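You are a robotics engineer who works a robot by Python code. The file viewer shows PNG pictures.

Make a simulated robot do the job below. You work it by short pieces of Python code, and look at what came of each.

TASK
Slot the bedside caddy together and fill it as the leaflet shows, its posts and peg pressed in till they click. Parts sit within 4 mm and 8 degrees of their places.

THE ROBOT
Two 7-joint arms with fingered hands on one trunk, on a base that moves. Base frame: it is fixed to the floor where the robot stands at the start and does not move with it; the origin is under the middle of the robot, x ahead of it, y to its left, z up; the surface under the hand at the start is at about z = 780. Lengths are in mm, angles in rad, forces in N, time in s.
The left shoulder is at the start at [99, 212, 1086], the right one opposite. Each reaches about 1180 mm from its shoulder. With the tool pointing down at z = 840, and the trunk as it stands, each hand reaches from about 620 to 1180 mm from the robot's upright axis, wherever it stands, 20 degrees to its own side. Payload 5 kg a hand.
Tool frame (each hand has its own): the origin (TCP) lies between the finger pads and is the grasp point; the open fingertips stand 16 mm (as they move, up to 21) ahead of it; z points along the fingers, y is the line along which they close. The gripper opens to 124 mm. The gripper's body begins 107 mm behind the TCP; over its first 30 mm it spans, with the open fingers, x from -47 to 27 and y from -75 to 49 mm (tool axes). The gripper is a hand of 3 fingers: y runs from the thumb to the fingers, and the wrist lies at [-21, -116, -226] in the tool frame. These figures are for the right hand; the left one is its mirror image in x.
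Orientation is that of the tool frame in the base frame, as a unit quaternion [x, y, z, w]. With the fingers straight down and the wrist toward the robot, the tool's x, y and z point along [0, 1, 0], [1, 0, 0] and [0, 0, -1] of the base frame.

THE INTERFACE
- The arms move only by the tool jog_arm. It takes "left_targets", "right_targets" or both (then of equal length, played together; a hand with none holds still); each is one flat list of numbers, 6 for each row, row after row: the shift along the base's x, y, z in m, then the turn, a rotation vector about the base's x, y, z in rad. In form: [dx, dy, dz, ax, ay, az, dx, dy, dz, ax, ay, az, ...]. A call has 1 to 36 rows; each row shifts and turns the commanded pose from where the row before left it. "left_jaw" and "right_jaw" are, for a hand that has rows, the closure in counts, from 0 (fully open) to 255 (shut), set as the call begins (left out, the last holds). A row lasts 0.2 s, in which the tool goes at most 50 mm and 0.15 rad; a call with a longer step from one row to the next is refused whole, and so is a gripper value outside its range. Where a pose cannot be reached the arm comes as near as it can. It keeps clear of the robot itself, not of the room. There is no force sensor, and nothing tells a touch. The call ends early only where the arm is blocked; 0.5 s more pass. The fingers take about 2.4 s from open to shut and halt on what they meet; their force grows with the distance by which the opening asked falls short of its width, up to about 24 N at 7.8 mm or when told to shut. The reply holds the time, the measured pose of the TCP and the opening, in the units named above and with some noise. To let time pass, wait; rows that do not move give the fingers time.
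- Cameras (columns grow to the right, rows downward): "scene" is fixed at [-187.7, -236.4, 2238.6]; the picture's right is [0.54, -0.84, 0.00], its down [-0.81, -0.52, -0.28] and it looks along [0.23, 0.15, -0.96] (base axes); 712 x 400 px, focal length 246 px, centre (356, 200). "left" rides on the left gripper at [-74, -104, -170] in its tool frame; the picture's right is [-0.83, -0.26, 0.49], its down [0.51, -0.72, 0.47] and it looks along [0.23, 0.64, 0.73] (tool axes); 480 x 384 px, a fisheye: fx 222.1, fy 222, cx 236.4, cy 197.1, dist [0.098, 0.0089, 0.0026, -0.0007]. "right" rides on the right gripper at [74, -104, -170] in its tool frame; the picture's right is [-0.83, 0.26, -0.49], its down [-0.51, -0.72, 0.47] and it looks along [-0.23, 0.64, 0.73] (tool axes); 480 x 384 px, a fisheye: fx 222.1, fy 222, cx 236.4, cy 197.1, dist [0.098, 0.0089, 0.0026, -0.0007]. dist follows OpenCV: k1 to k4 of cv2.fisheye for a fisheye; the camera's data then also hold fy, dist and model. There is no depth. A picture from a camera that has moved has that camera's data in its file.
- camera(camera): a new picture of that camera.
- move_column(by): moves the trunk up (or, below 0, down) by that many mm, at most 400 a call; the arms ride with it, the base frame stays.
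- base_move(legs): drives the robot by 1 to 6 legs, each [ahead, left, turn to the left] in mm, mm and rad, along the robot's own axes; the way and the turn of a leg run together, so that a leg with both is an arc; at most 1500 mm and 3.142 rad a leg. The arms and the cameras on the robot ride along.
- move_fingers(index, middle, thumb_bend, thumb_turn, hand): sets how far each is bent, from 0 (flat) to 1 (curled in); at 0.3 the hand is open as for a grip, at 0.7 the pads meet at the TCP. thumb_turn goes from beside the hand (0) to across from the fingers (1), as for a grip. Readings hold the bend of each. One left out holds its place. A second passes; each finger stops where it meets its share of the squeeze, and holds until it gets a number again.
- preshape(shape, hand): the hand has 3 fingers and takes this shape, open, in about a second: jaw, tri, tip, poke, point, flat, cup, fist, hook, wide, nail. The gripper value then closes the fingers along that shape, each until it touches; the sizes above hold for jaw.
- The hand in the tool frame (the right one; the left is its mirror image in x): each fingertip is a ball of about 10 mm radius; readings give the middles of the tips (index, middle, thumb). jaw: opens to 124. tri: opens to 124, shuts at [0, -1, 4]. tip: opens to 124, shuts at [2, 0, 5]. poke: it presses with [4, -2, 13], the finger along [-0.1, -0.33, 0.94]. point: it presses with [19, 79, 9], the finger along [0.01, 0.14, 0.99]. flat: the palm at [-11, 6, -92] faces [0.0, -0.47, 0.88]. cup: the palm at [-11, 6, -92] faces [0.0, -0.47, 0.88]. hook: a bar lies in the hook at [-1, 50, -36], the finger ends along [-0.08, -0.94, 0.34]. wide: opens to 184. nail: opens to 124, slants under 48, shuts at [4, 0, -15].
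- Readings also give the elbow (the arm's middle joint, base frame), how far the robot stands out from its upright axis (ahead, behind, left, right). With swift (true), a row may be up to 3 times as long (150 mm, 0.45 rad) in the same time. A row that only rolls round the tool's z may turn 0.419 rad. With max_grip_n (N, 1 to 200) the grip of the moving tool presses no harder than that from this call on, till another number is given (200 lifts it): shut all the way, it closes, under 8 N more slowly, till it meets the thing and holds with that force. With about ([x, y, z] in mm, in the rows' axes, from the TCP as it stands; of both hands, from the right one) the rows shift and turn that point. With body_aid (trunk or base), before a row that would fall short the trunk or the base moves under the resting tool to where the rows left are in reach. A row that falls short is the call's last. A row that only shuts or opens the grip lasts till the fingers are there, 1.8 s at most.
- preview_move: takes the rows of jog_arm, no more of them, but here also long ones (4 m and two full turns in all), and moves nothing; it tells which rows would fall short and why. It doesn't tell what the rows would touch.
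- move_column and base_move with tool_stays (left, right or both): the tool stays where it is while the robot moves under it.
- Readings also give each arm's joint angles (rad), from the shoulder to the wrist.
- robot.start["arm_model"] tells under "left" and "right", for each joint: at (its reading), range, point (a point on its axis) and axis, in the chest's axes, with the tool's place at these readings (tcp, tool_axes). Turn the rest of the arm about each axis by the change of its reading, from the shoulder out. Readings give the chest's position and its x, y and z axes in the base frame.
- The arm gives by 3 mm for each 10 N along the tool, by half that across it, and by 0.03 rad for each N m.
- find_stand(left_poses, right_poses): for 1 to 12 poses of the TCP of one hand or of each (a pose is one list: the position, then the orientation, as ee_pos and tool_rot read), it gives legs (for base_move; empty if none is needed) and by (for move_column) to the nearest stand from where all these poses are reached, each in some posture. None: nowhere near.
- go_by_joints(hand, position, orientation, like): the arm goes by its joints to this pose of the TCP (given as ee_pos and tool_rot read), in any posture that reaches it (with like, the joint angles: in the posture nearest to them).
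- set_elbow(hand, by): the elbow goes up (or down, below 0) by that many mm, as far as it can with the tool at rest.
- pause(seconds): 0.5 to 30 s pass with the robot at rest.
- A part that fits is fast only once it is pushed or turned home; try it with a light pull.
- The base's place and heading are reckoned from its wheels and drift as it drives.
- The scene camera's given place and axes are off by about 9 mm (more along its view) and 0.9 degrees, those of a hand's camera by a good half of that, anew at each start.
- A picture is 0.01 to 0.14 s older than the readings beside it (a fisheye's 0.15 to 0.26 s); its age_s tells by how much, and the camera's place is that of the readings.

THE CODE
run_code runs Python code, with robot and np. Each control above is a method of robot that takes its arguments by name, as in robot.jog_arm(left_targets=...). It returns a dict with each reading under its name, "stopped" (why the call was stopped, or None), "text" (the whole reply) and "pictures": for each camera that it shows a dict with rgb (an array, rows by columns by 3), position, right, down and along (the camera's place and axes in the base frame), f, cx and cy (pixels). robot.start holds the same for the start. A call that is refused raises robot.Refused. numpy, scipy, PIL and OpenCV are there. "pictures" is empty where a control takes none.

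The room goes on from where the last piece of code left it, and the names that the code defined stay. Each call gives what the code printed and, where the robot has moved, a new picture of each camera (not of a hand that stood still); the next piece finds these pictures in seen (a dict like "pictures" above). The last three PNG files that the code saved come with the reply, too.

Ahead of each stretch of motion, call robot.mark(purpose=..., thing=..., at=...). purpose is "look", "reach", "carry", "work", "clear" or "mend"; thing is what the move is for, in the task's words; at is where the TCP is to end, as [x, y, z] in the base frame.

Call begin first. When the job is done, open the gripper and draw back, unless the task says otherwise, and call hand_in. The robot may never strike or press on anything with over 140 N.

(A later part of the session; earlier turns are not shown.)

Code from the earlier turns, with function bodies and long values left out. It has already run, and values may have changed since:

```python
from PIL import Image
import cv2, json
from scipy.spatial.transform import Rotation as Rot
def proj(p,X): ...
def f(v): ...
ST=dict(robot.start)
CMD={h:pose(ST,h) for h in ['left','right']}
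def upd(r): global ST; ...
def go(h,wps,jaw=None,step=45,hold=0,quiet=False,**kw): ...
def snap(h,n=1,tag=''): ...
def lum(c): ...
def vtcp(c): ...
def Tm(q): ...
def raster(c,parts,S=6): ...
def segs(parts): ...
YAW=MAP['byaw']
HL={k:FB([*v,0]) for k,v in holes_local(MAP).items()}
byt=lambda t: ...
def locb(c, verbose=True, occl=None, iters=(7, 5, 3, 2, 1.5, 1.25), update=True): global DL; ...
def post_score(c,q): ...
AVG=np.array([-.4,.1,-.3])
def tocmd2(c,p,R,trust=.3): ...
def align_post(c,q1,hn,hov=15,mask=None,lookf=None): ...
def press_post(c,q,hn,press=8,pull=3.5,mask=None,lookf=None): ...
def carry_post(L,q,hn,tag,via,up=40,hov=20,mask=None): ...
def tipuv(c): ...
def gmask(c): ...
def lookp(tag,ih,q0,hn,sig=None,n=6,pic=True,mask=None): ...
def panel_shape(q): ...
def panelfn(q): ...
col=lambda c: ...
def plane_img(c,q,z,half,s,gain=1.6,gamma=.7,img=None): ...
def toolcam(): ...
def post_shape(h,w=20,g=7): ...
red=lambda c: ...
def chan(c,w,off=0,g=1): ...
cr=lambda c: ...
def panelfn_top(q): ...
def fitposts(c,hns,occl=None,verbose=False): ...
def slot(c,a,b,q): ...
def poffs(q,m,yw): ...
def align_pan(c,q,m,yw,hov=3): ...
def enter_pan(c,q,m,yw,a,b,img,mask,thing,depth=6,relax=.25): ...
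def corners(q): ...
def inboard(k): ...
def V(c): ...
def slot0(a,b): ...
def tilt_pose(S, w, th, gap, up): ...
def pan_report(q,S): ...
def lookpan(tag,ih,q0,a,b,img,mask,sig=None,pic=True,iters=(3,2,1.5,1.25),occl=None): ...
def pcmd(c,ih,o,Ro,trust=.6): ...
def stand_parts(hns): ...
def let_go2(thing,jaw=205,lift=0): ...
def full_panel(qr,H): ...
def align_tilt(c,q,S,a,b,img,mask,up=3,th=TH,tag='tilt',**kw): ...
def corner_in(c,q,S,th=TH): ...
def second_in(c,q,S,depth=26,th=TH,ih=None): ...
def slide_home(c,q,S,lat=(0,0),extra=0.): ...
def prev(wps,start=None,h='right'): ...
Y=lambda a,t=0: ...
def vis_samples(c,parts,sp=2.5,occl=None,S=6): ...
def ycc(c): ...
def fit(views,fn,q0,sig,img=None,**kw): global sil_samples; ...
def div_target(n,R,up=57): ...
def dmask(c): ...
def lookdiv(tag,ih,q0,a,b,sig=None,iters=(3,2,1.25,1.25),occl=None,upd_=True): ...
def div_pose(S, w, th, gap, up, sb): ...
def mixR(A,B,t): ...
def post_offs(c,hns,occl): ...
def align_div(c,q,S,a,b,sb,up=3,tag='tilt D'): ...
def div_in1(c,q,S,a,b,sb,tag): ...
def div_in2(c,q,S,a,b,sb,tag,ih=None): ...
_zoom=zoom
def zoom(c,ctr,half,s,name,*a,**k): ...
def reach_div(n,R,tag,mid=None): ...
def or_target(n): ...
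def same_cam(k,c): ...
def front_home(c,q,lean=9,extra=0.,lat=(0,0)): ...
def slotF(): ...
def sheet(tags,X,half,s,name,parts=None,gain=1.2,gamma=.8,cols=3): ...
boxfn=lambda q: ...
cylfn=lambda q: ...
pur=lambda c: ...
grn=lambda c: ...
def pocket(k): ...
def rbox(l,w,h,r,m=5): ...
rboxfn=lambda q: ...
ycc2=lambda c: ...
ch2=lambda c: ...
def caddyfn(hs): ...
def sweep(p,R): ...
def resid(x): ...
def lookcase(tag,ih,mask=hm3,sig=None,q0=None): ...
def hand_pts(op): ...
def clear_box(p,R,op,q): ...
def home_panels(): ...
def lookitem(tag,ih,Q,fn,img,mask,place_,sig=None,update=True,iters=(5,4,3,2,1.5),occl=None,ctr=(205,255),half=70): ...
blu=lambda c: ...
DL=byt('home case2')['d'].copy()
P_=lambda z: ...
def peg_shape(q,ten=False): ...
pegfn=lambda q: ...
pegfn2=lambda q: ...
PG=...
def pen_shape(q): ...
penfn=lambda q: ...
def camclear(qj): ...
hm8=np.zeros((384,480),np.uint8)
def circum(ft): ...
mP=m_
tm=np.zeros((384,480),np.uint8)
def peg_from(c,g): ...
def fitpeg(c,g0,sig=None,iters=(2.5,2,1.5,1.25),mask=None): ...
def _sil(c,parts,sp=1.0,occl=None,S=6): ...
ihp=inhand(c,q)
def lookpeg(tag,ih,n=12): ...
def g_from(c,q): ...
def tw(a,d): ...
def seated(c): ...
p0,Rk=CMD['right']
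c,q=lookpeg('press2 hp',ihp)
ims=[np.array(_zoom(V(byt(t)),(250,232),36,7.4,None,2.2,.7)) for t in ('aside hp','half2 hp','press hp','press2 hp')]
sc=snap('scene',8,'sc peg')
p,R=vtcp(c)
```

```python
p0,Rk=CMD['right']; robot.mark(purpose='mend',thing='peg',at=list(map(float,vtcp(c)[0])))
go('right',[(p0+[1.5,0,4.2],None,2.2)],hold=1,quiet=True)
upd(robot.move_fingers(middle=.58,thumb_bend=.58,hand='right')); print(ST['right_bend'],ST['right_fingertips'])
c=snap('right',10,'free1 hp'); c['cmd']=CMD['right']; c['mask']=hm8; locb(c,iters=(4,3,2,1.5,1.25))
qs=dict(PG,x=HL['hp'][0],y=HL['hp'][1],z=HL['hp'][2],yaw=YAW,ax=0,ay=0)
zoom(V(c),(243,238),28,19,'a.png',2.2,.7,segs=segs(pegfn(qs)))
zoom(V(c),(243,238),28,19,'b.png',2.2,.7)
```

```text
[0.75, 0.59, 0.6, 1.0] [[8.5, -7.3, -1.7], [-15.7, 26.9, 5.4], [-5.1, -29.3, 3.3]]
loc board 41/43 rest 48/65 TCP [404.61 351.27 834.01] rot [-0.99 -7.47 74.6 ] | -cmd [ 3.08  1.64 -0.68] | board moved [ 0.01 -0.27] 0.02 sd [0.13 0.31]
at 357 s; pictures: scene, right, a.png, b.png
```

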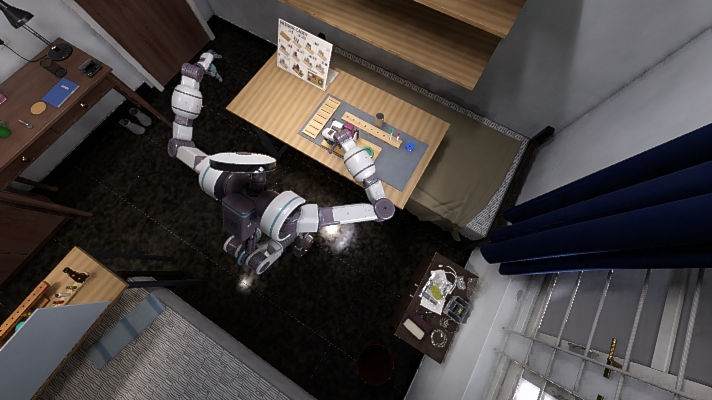

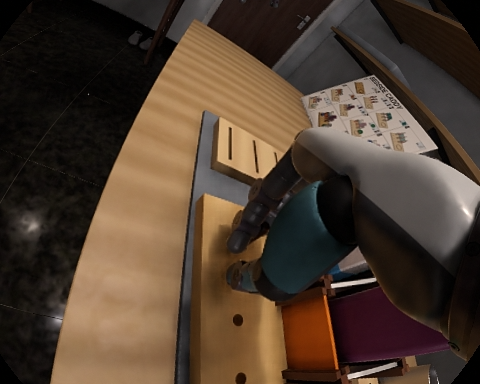

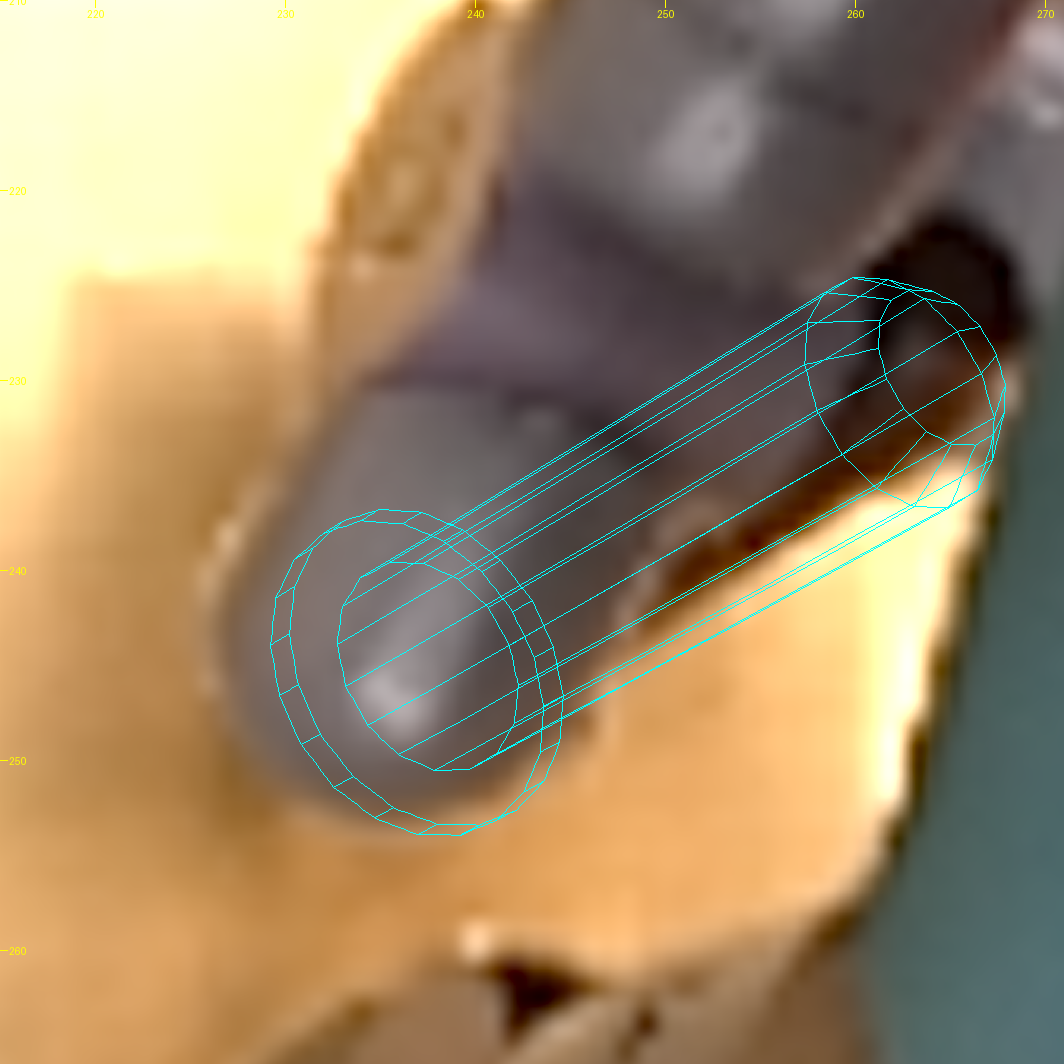

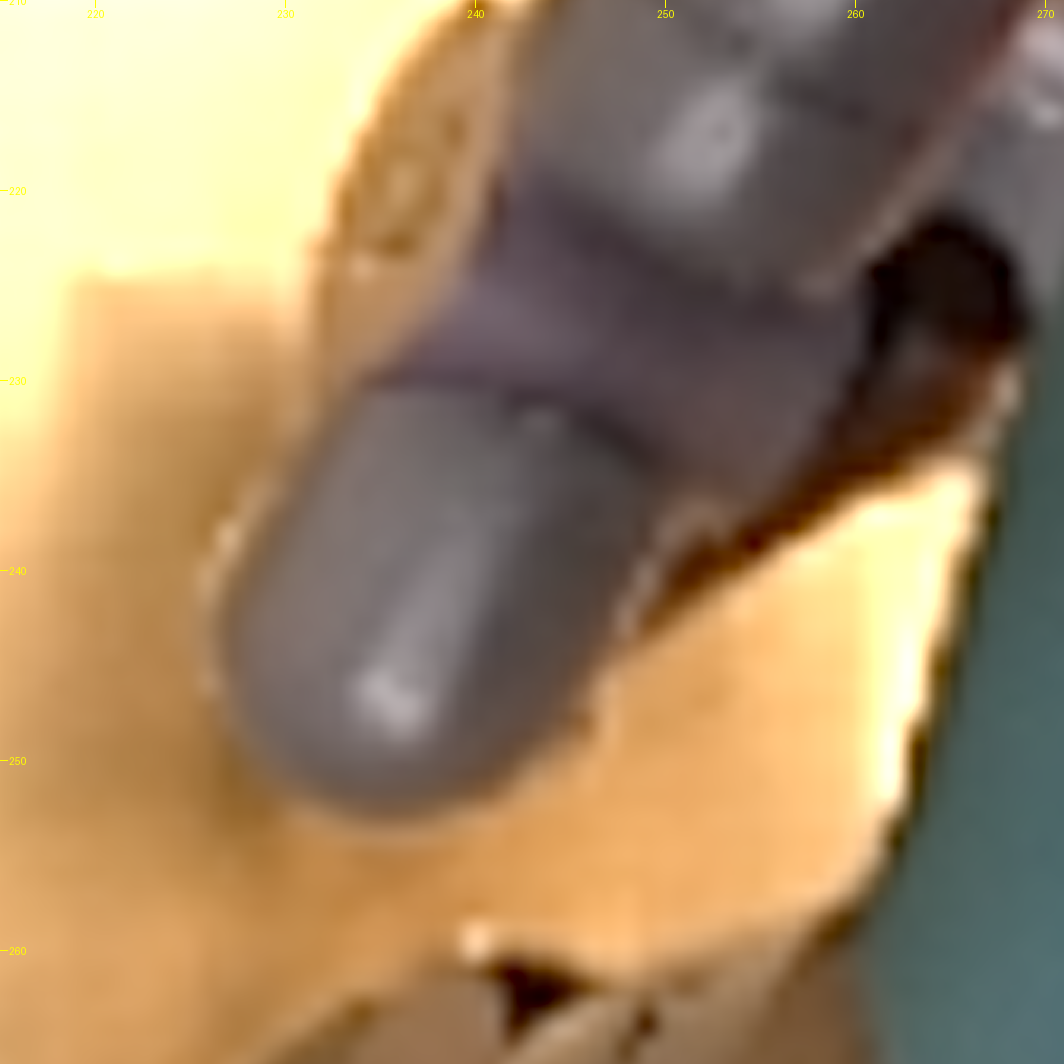

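```python
import inspect
c=snap('right',8,'free2 hp'); c['cmd']=CMD['right']; c['mask']=mP; locb(c,iters=(4,3,2,1.5,1.25))
print(vtcp(c), HL['hp'])
from PIL import Image
Image.fromarray(c['rgb']).resize((1200,960),Image.LANCZOS).save('b.png')
zoom(V(c),(226,245),45,12,'a.png',1.8,.7)
```

```text
loc board 41/43 rest 52/70 TCP [404.64 351.14 834.  ] rot [-0.94 -7.46 74.6 ] | -cmd [ 3.11  1.5  -0.69] | board moved [-0.   -0.13] -0.0 sd [0.13 0.29]
(array([404.64, 351.14, 834.  ]), array([[-0.96,  0.26,  0.11],
       [ 0.27,  0.96,  0.06],
       [-0.09,  0.09, -0.99]])) [410.75 357.43 813.49]
at 357 s; pictures: b.png, a.png
```

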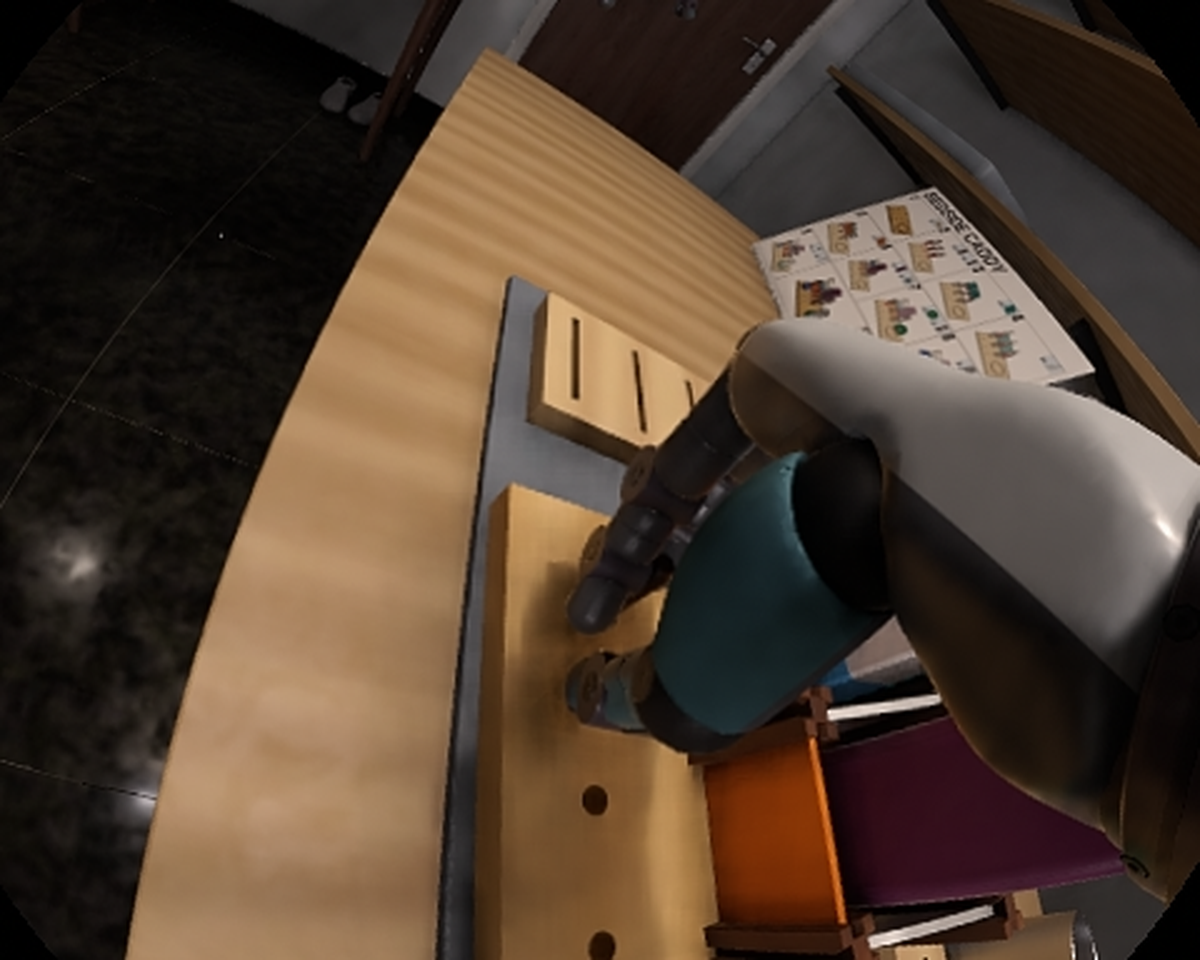

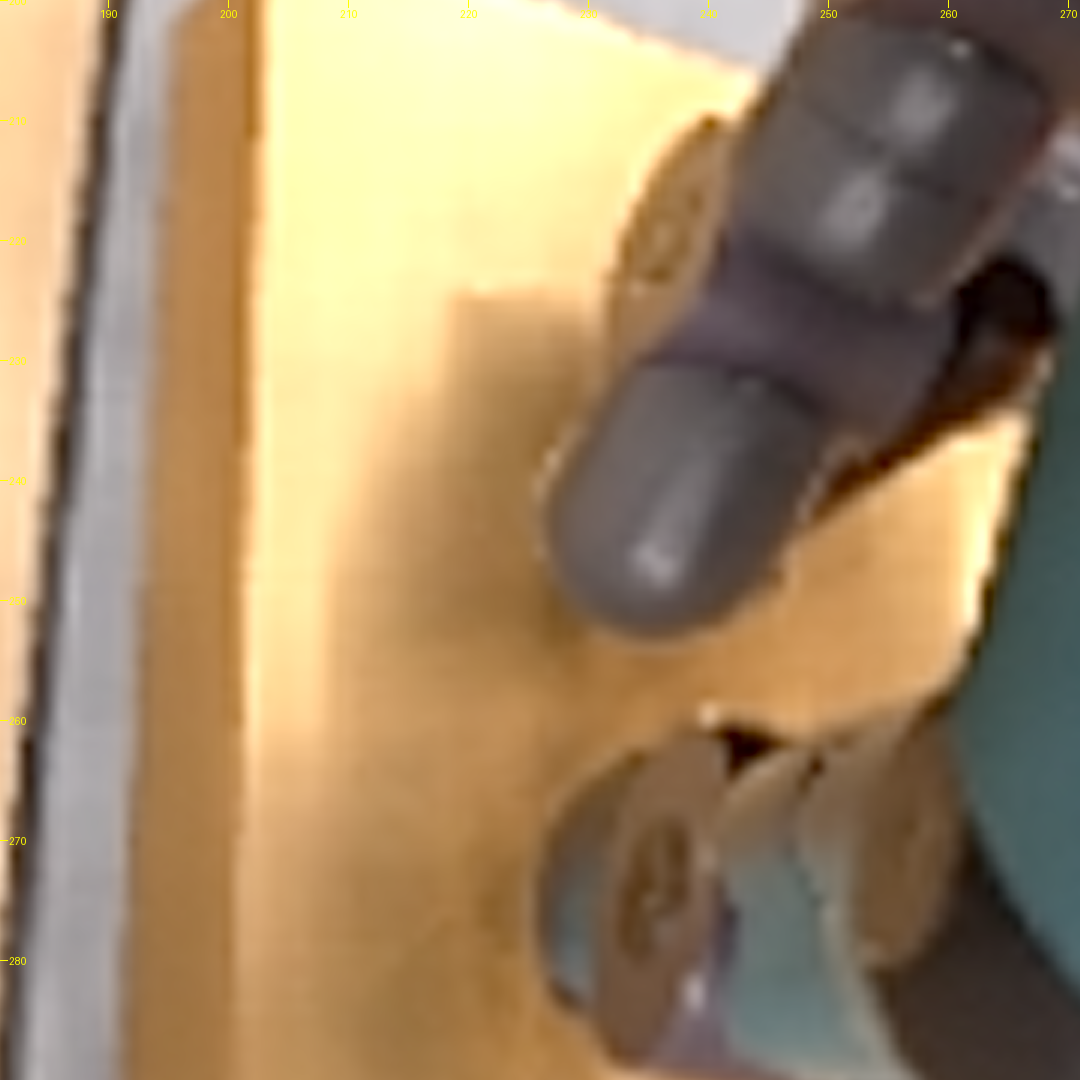

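```python
p0,R0=CMD['right']; pv,Rv=vtcp(c)
robot.mark(purpose='mend',thing='peg',at=[float(pv[0]),float(pv[1]),882.])
sx=Rv[:,0].copy(); sx[2]=0; sx/=np.linalg.norm(sx)
go('right',[(p0+3*sx,R0)],quiet=True)
upd(robot.move_fingers(index=.58,hand='right')); print(ST['right_fingertips'])
c=snap('right',10,'free3 hp'); c['cmd']=CMD['right']; c['mask']=hm8; locb(c,iters=(4,3,2,1.5,1.25))
qs=dict(PG,x=HL['hp'][0],y=HL['hp'][1],z=HL['hp'][2]+4,yaw=YAW,ax=0,ay=0)
zoom(V(c),(240,240),35,15,'a.png',1.8,.7,segs=segs(pegfn(qs))); zoom(V(c),(240,240),35,15,'b.png',1.8,.7)
```

```text
[[8.3, 23.6, 5.5], [-15.5, 30.3, 4.3], [-5.1, -29.3, 3.3]]
loc board 33/39 rest 48/68 TCP [401.59 351.78 833.06] rot [-0.66 -7.23 74.62] | -cmd [ 2.95  1.34 -1.64] | board moved [ 0.16 -0.07] -0.07 sd [0.15 0.32]
at 360 s; pictures: scene, right, a.png, b.png
```

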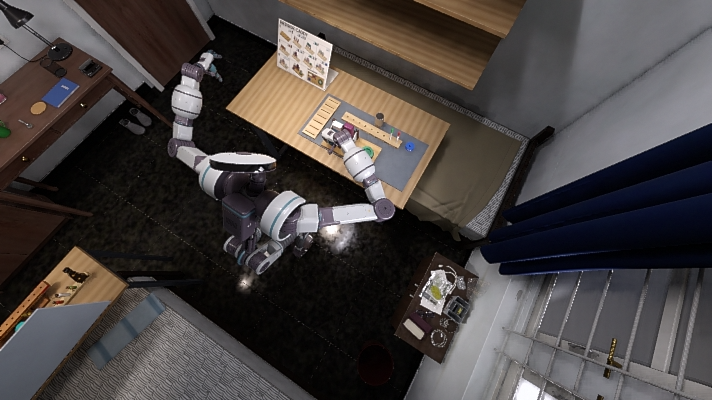

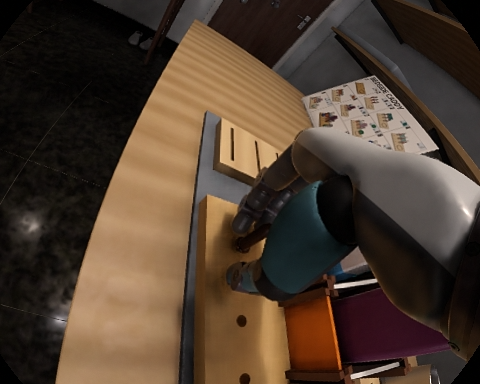

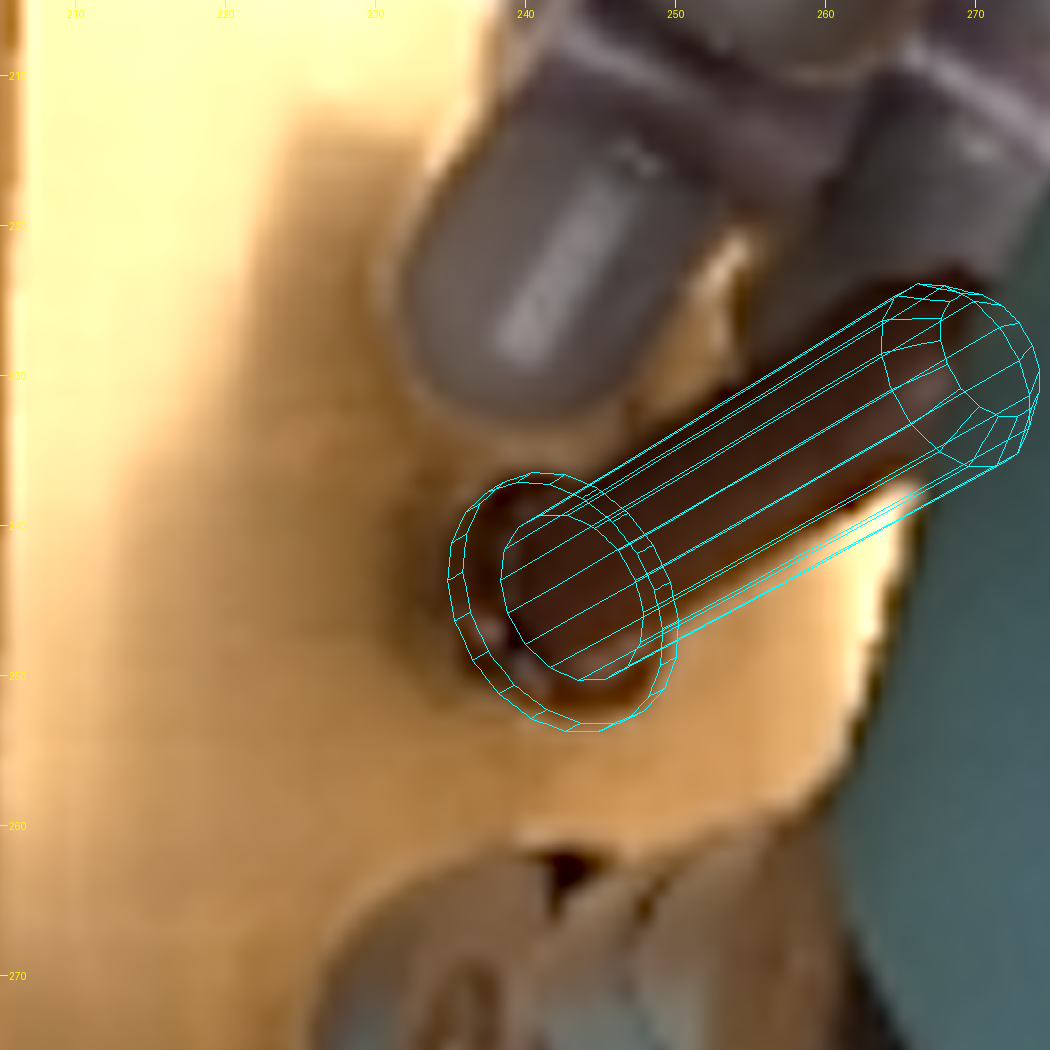

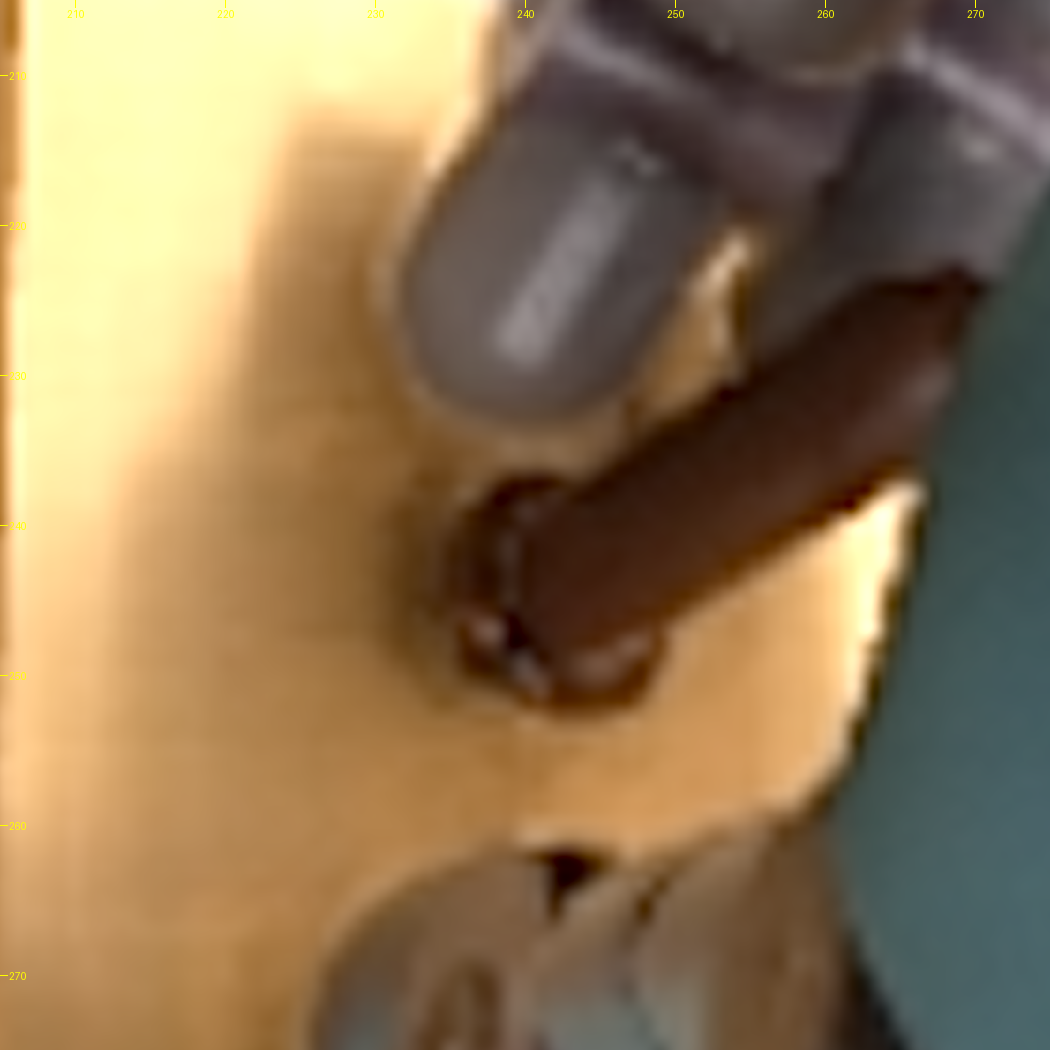

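```python
p0,R0=CMD['right']; pv,Rv=vtcp(c)
robot.mark(purpose='reach',thing='peg',at=[411.,358.,890.])
go('right',[(p0+[0,0,42],R0,21),(p0+[6,6,57],R0)],quiet=True)
upd(robot.preshape(shape='poke',hand='right')); print(ST['right_fingertips'],ST['right_bend'])
c=snap('right',12,'poke0 hp'); c['cmd']=CMD['right']; c['mask']=np.maximum(hm8,mP); locb(c,iters=(4,3,2,1.5,1.25))
qs=dict(PG,x=HL['hp'][0],y=HL['hp'][1],z=HL['hp'][2]+4,yaw=YAW,ax=0,ay=0)
zoom(V(c),(225,240),35,15,'a.png',1.8,.7,segs=segs(pegfn(qs))); zoom(V(c),(225,240),35,15,'b.png',1.8,.7)
```

```text
[[3.8, 6.0, 4.6], [-12.7, -4.0, -53.8], [15.4, -0.8, -45.4]] [0.7, 0.91, 1.0, 0.93]
loc board 38/52 rest 63/87 TCP [406.62 357.21 891.23] rot [-0.74 -7.11 74.59] | -cmd [ 1.98  0.77 -0.47] | board moved [-0.74 -0.38] -0.08 sd [0.14 0.27]
at 363 s; pictures: scene, right, a.png, b.png
```

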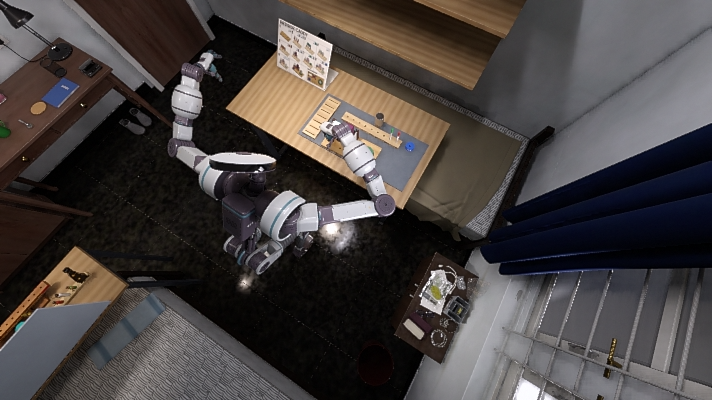

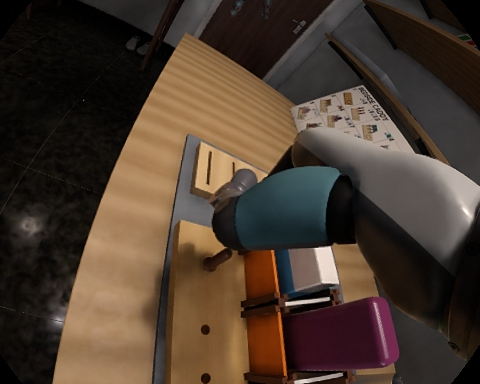

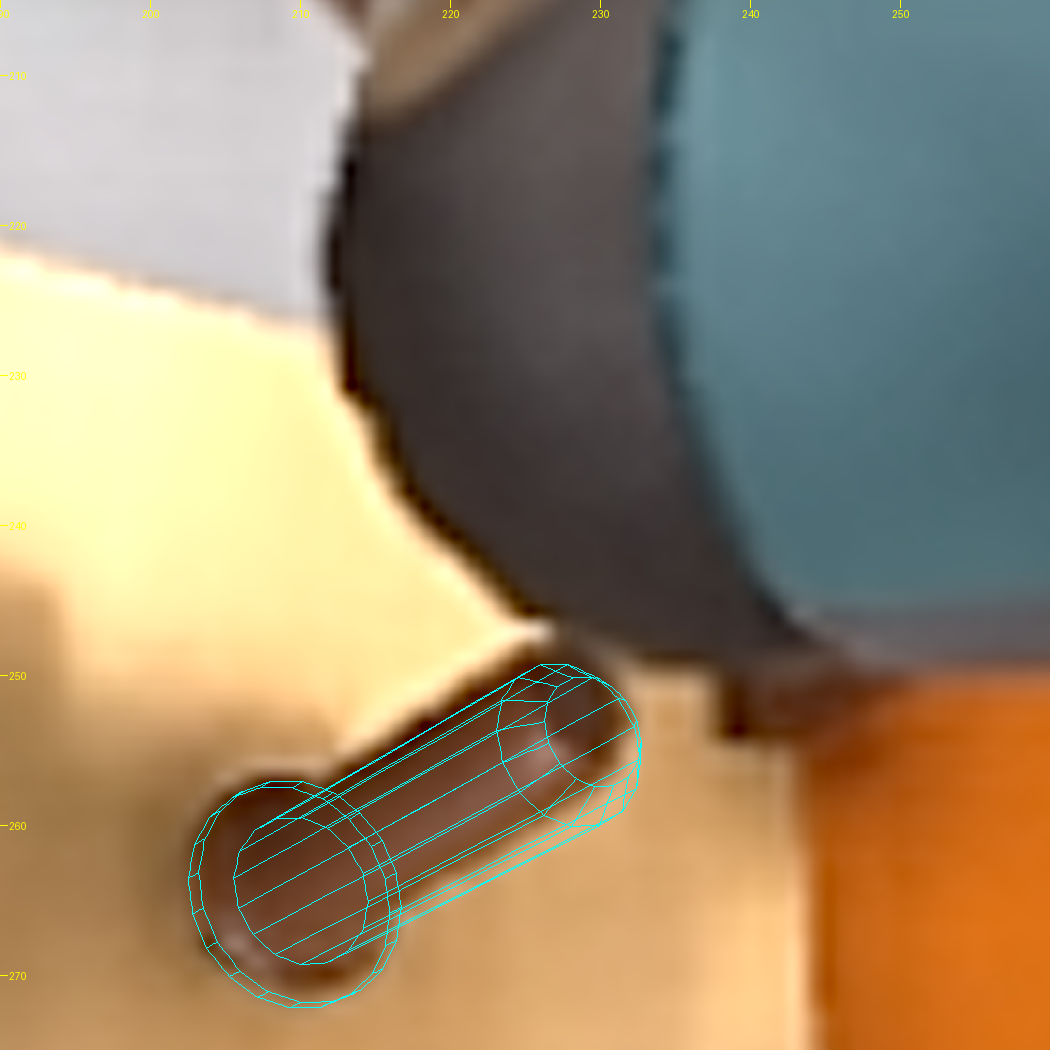

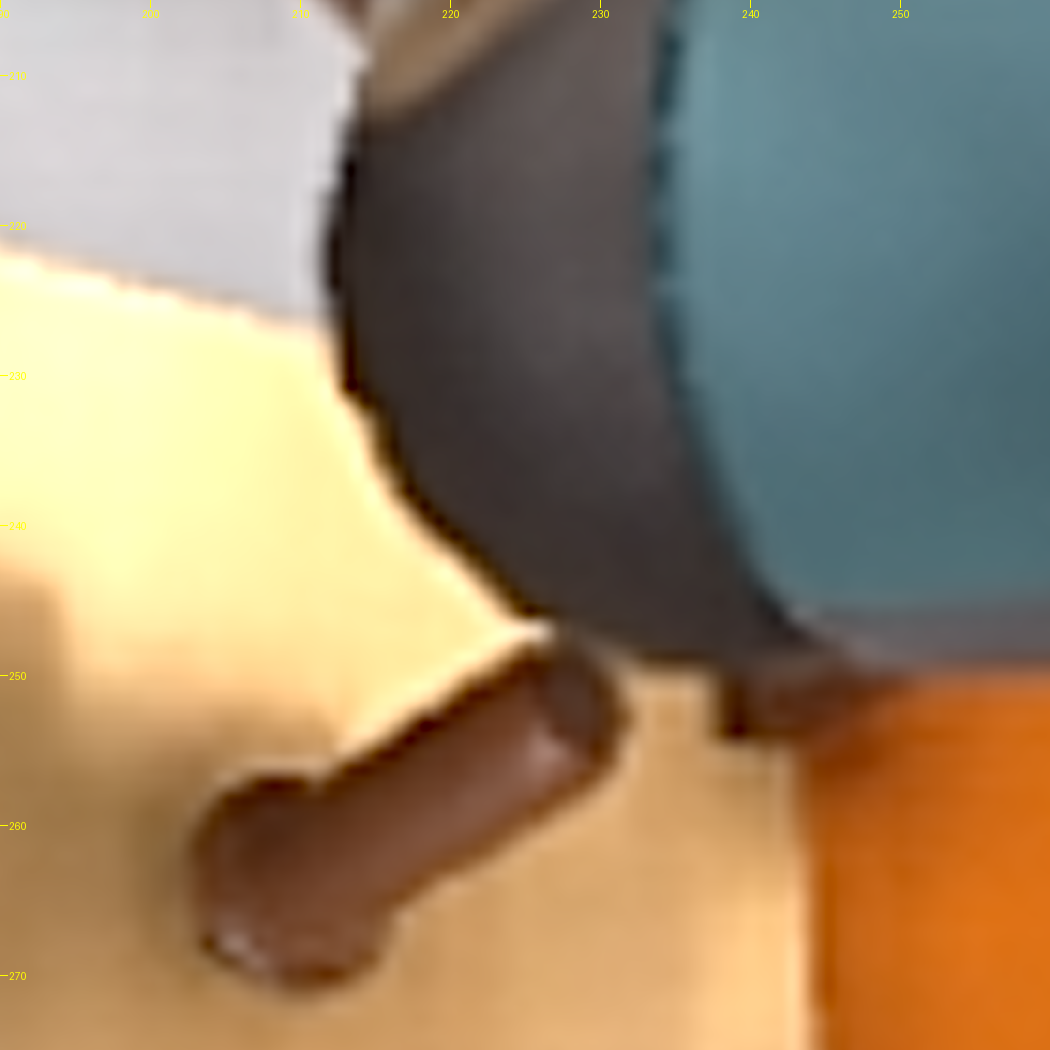

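```python
print(AVG)
mK=np.zeros_like(mP); cv2.fillPoly(mK,[np.array([(208,205),(209,228),(218,248),(232,254),(300,254),(358,248),(400,300),(480,375),(480,150),(380,135),(305,122),(285,140),(268,168),(240,164),(222,180),(207,195)],np.int32)],int(mP.max()))
print(mP.dtype,mP.max())
Image.fromarray(np.where(mK[...,None]>0,c['rgb']//2+np.array([60,0,0],np.uint8),c['rgb'])).resize((960,768)).save('a.png')
```

```text
[-0.4  0.1 -0.3]
uint8 1
at 363 s; pictures: a.png
```

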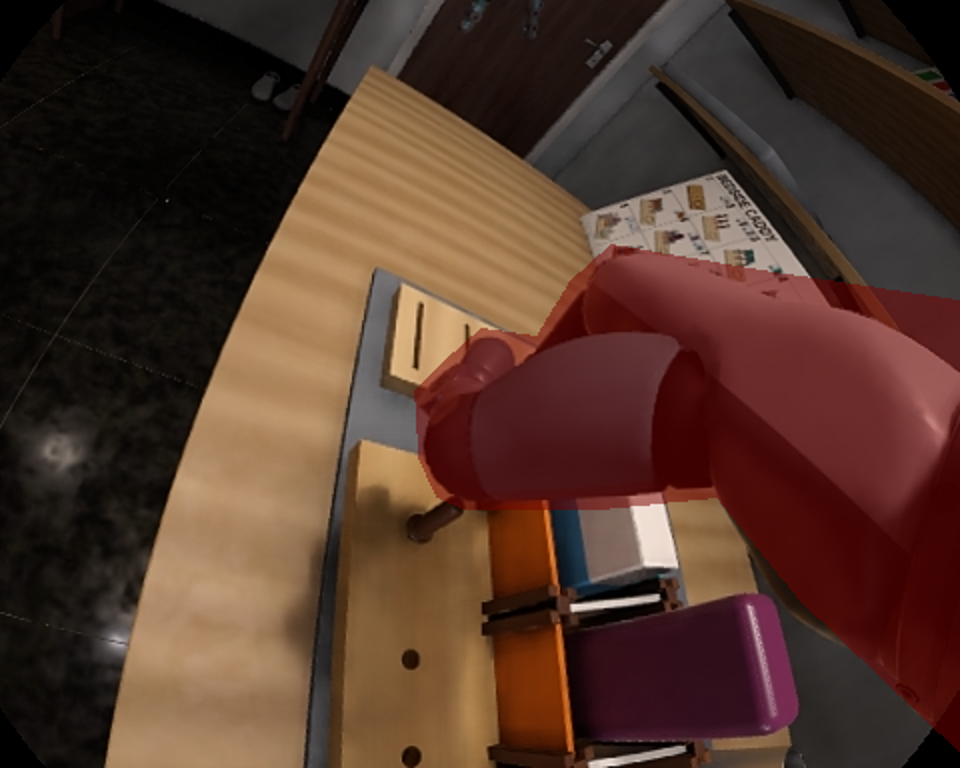

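```python
def locp(c,mask,update=True,dz=2):
    qs=dict(PG,x=HL['hp'][0],y=HL['hp'][1],z=HL['hp'][2]+dz,yaw=YAW,ax=0,ay=0)
    if 'd' not in c: c['d']=DL.copy()
    m=cv2.dilate(raster(V(c),pegfn(qs),1),np.ones((9,9),np.uint8)); c['mask']=np.maximum(mask,m); locb(c,iters=(4,3,2,1.5,1.25),update=update); c['mask']=mask
c1=byt('free3 hp'); c2=byt('poke0 hp')
locp(c1,hm8); locp(c2,mK)
def pegin(g):
    # tenon pivots about a point 4 mm under the board top
    up=Rot.from_rotvec([g['ax'],g['ay'],0]).apply([0,0,1]); o=HL['hp']+[g['dx'],g['dy'],-4]+up*(4+g['up'])
    return dict(PG,x=o[0],y=o[1],z=o[2],ax=g['ax'],ay=g['ay'],yaw=YAW)
mk1=np.zeros_like(mP); cv2.fillPoly(mk1,[np.array([(271,215),(267,232),(262,260),(300,260),(300,200)],np.int32)],1)
for vs,ms in (([c1],mk1),([c2],mK*0)):
    g=fit(vs,lambda g:pegfn(pegin(g)),dict(dx=0,dy=0,up=4,ax=0,ay=0),dict(dx=.4,dy=.4,up=3,ax=.05,ay=.05),img=lum,thr=3,iters=(3,2,1.5,1.25),mask=ms)
    q=pegin(g); top=np.array([q['x'],q['y'],q['z']])+Tm(q)[:,2]*PG['h']; print(g,top,top-HL['hp'])
zoom(V(c2),(218,258),20,25,'a.png',1.8,.7,segs=segs(pegfn(q)))
```

```text
loc board 33/37 rest 48/67 TCP [401.6  351.82 833.  ] rot [-0.67 -7.25 74.62] | -cmd [ 2.96  1.38 -1.69] | board moved [0.72 0.44] 0.08 sd [0.15 0.32]
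loc board 38/49 rest 65/95 TCP [406.67 357.34 891.23] rot [-0.74 -7.06 74.59] | -cmd [ 2.03  0.91 -0.46] | board moved [-0.68 -0.3 ] -0.06 sd [0.14 0.26]
dx=0.49(0.27) dy=0.72(0.21) up=3.05(0.40) ax=-2.05(0.40) ay=-0.11(0.48) | n [171] med [0.17]
{'dx': 0.48586852798161845, 'dy': 0.7189917500429417, 'up': 3.0487634299017032, 'ax': -0.035820105307635, 'ay': -0.0019312503061162019} [410.89 359.77 859.97] [ 0.39  2.53 46.48]
dx=-0.10(0.24) dy=0.52(0.21) up=3.72(0.56) ax=-1.27(0.24) ay=-1.34(0.28) | n [234] med [0.11]
{'dx': -0.10103735412906649, 'dy': 0.5236027712122356, 'up': 3.7166434602905993, 'ax': -0.022141829373319877, 'ay': -0.02341076640712849} [409.2  358.9  860.65] [-1.3   1.66 47.16]
at 363 s; pictures: a.png
```

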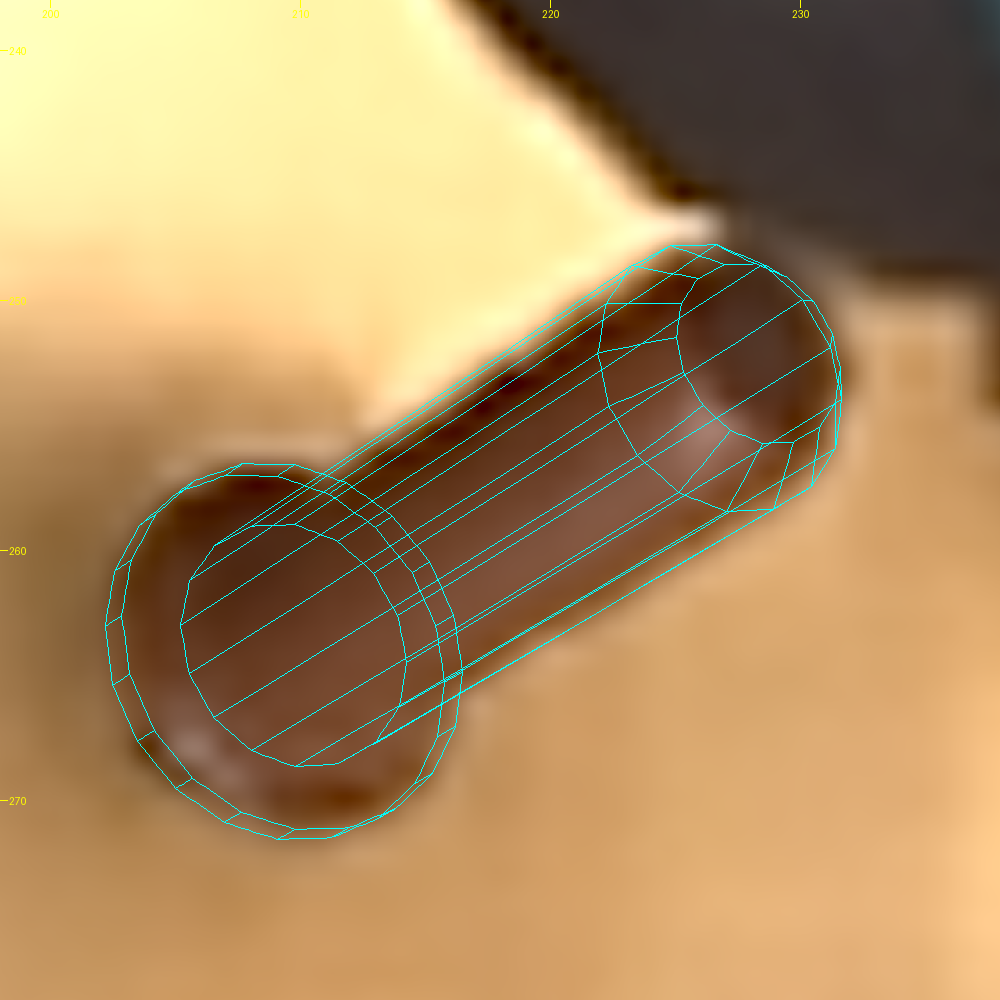

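```python
from PIL import ImageDraw
out=Image.new('RGB',(1440,720))
for k,t in enumerate(('free2 hp','free3 hp')):
    cc=byt(t); p,R=vtcp(cc); v=V(cc); tip=p+R@np.array(cc['st']['right_fingertips'][0]); uv=proj(v,tip[None])[0]
    d=tip-v['position']; L=np.linalg.norm(d); d/=L; e1=np.cross(d,[0,0,1]); e1/=np.linalg.norm(e1); e2=np.cross(d,e1)
    s=18; x0,y0=int(uv[0])-20,int(uv[1])-22
    im=Image.fromarray((np.clip((cc['f32']/255)**.7*1.5,0,1)*255).astype(np.uint8)).crop((x0,y0,x0+40,y0+40)).resize((720,720),Image.BICUBIC); dr=ImageDraw.Draw(im)
    T=lambda P:[tuple((u-[x0,y0]+.5)*s) for u in proj(v,np.atleast_2d(P))]
    for r,col in((8,'cyan'),(10,'yellow')):
        a=np.linspace(0,2*np.pi,40); dr.line(T(tip+r*(np.outer(np.cos(a),e1)+np.outer(np.sin(a),e2))),fill=col)
    for j,col in enumerate(('red','green','blue')): dr.line(T(np.array([tip,tip+10*R[:,j]])),fill=col,width=2)
    out.paste(im,(720*k,0)); print(cc['st']['right_fingertips'][0],cc['st']['right_bend'])
out.save('a.png')
```

```text
[8.5, -7.3, -1.7] [0.75, 0.59, 0.6, 1.0]
[8.3, 23.6, 5.5] [0.61, 0.57, 0.6, 1.0]
at 363 s; pictures: a.png
```

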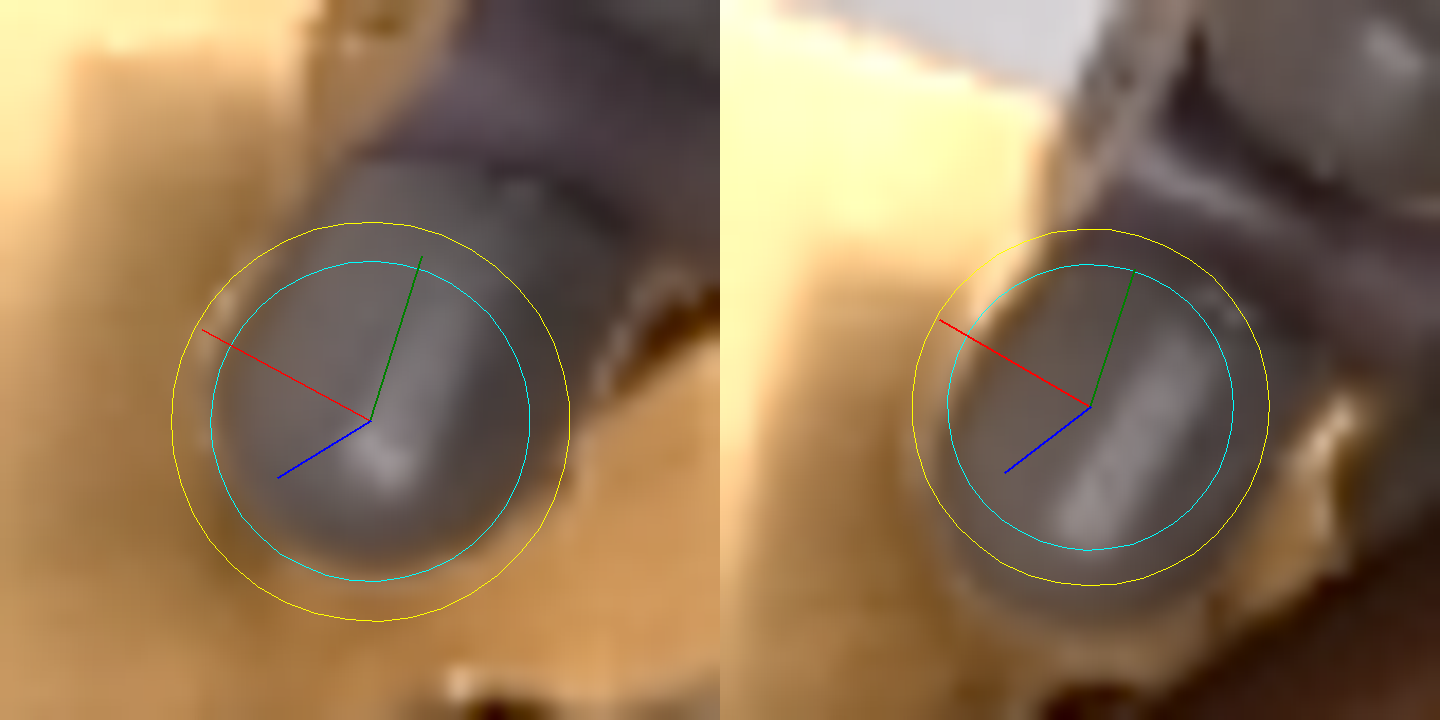

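```python
c=c2; pv,Rv=vtcp(c); print(ST['right_fingertips'])
fd=Rv@np.array([-.1,-.33,.94]); fd/=np.linalg.norm(fd); tg=np.array([0,-.09,-1.]); tg/=np.linalg.norm(tg)
ax=np.cross(fd,tg); Rn=Rot.from_rotvec(ax/np.linalg.norm(ax)*np.arcsin(np.linalg.norm(ax))).as_matrix()@Rv
PTOP=np.array([409.9,358.8,860.3]); tipT=np.array([3.8,4.5,4.6])
pT=PTOP+[0,0,10+4]-Rn@tipT
pc,Rk=tocmd2(c,pT,Rn,trust=.7); print(pT,pc,Rn)
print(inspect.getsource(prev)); prev('right',[(pc,Rk)])
```

```text
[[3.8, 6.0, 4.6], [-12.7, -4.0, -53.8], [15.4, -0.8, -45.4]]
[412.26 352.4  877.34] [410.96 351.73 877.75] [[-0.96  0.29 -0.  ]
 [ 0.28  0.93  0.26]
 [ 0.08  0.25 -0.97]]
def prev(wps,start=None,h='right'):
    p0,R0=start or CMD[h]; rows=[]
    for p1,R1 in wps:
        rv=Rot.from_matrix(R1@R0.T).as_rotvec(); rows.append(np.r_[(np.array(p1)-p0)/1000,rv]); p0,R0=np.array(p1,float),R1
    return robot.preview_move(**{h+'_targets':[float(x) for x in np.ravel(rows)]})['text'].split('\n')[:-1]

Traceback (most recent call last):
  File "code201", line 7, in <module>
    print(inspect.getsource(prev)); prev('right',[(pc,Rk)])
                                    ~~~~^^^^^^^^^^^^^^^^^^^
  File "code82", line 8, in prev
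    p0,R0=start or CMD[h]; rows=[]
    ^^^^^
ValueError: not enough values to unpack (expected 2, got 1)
at 363 s; pictures: none, as the robot has not moved
```

```python
print(prev([(pc,Rk),(pc-[0,0,20],Rk)]))
robot.mark(purpose='reach',thing='peg',at=[float(x) for x in pT])
go('right',[(pc,Rk,7)],hold=2,quiet=True)
def lookpoke(tag):
    c=snap('right',12,tag); c['cmd']=CMD['right']; locp(c,mK); p,R=vtcp(c); tp=p+R@np.array(ST['right_fingertips'][0])
    g=fit([c],lambda g:pegfn(pegin(g)),dict(dx=0,dy=0,up=2,ax=0,ay=0),dict(dx=.4,dy=.4,up=3,ax=.05,ay=.05),img=lum,thr=3,iters=(3,2,1.5,1.25),mask=mK2)
    q=pegin(g); top=np.array([q['x'],q['y'],q['z']])+Tm(q)[:,2]*PG['h']
    print(' tip',ST['right_fingertips'][0],'ball-hole',tp-HL['hp'],'top-hole',top-HL['hp'],'meas-cmd',np.array(ST['right_ee_pos'])-CMD['right'][0],ST['right_joint angles'])
    u=proj(V(c),HL['hp'][None])[0]; zoom(V(c),(int(u[0])+6,int(u[1])-6),22,24,'a.png',1.8,.7,segs=segs(pegfn(q)[:1])); return c,tp,top
mK2=cv2.erode(mK,np.ones((3,3),np.uint8))
c,tp,top=lookpoke('poke1 hp')
```

```text
['every row is in reach']
loc board 39/42 rest 54/65 TCP [412.8  352.13 875.86] rot [12.5  -9.93 73.  ] | -cmd [ 1.84  0.4  -1.9 ] | board moved [-0.42  0.49] 0.07 sd [0.15 0.38]
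dx=-0.13(0.23) dy=0.29(0.31) up=3.47(0.50) ax=-2.50(1.09) ay=-0.49(0.81) | n [129] med [0.12]
 tip [4.5, 1.3, 4.1] ball-hole [-1.04 -2.03 59.02] top-hole [-0.56  2.51 46.89] meas-cmd [ 0.84 -1.43 -1.25] [1.733, 0.894, -1.037, 2.026, 1.669, -0.981, -0.278]
at 364 s; pictures: scene, right, a.png
```

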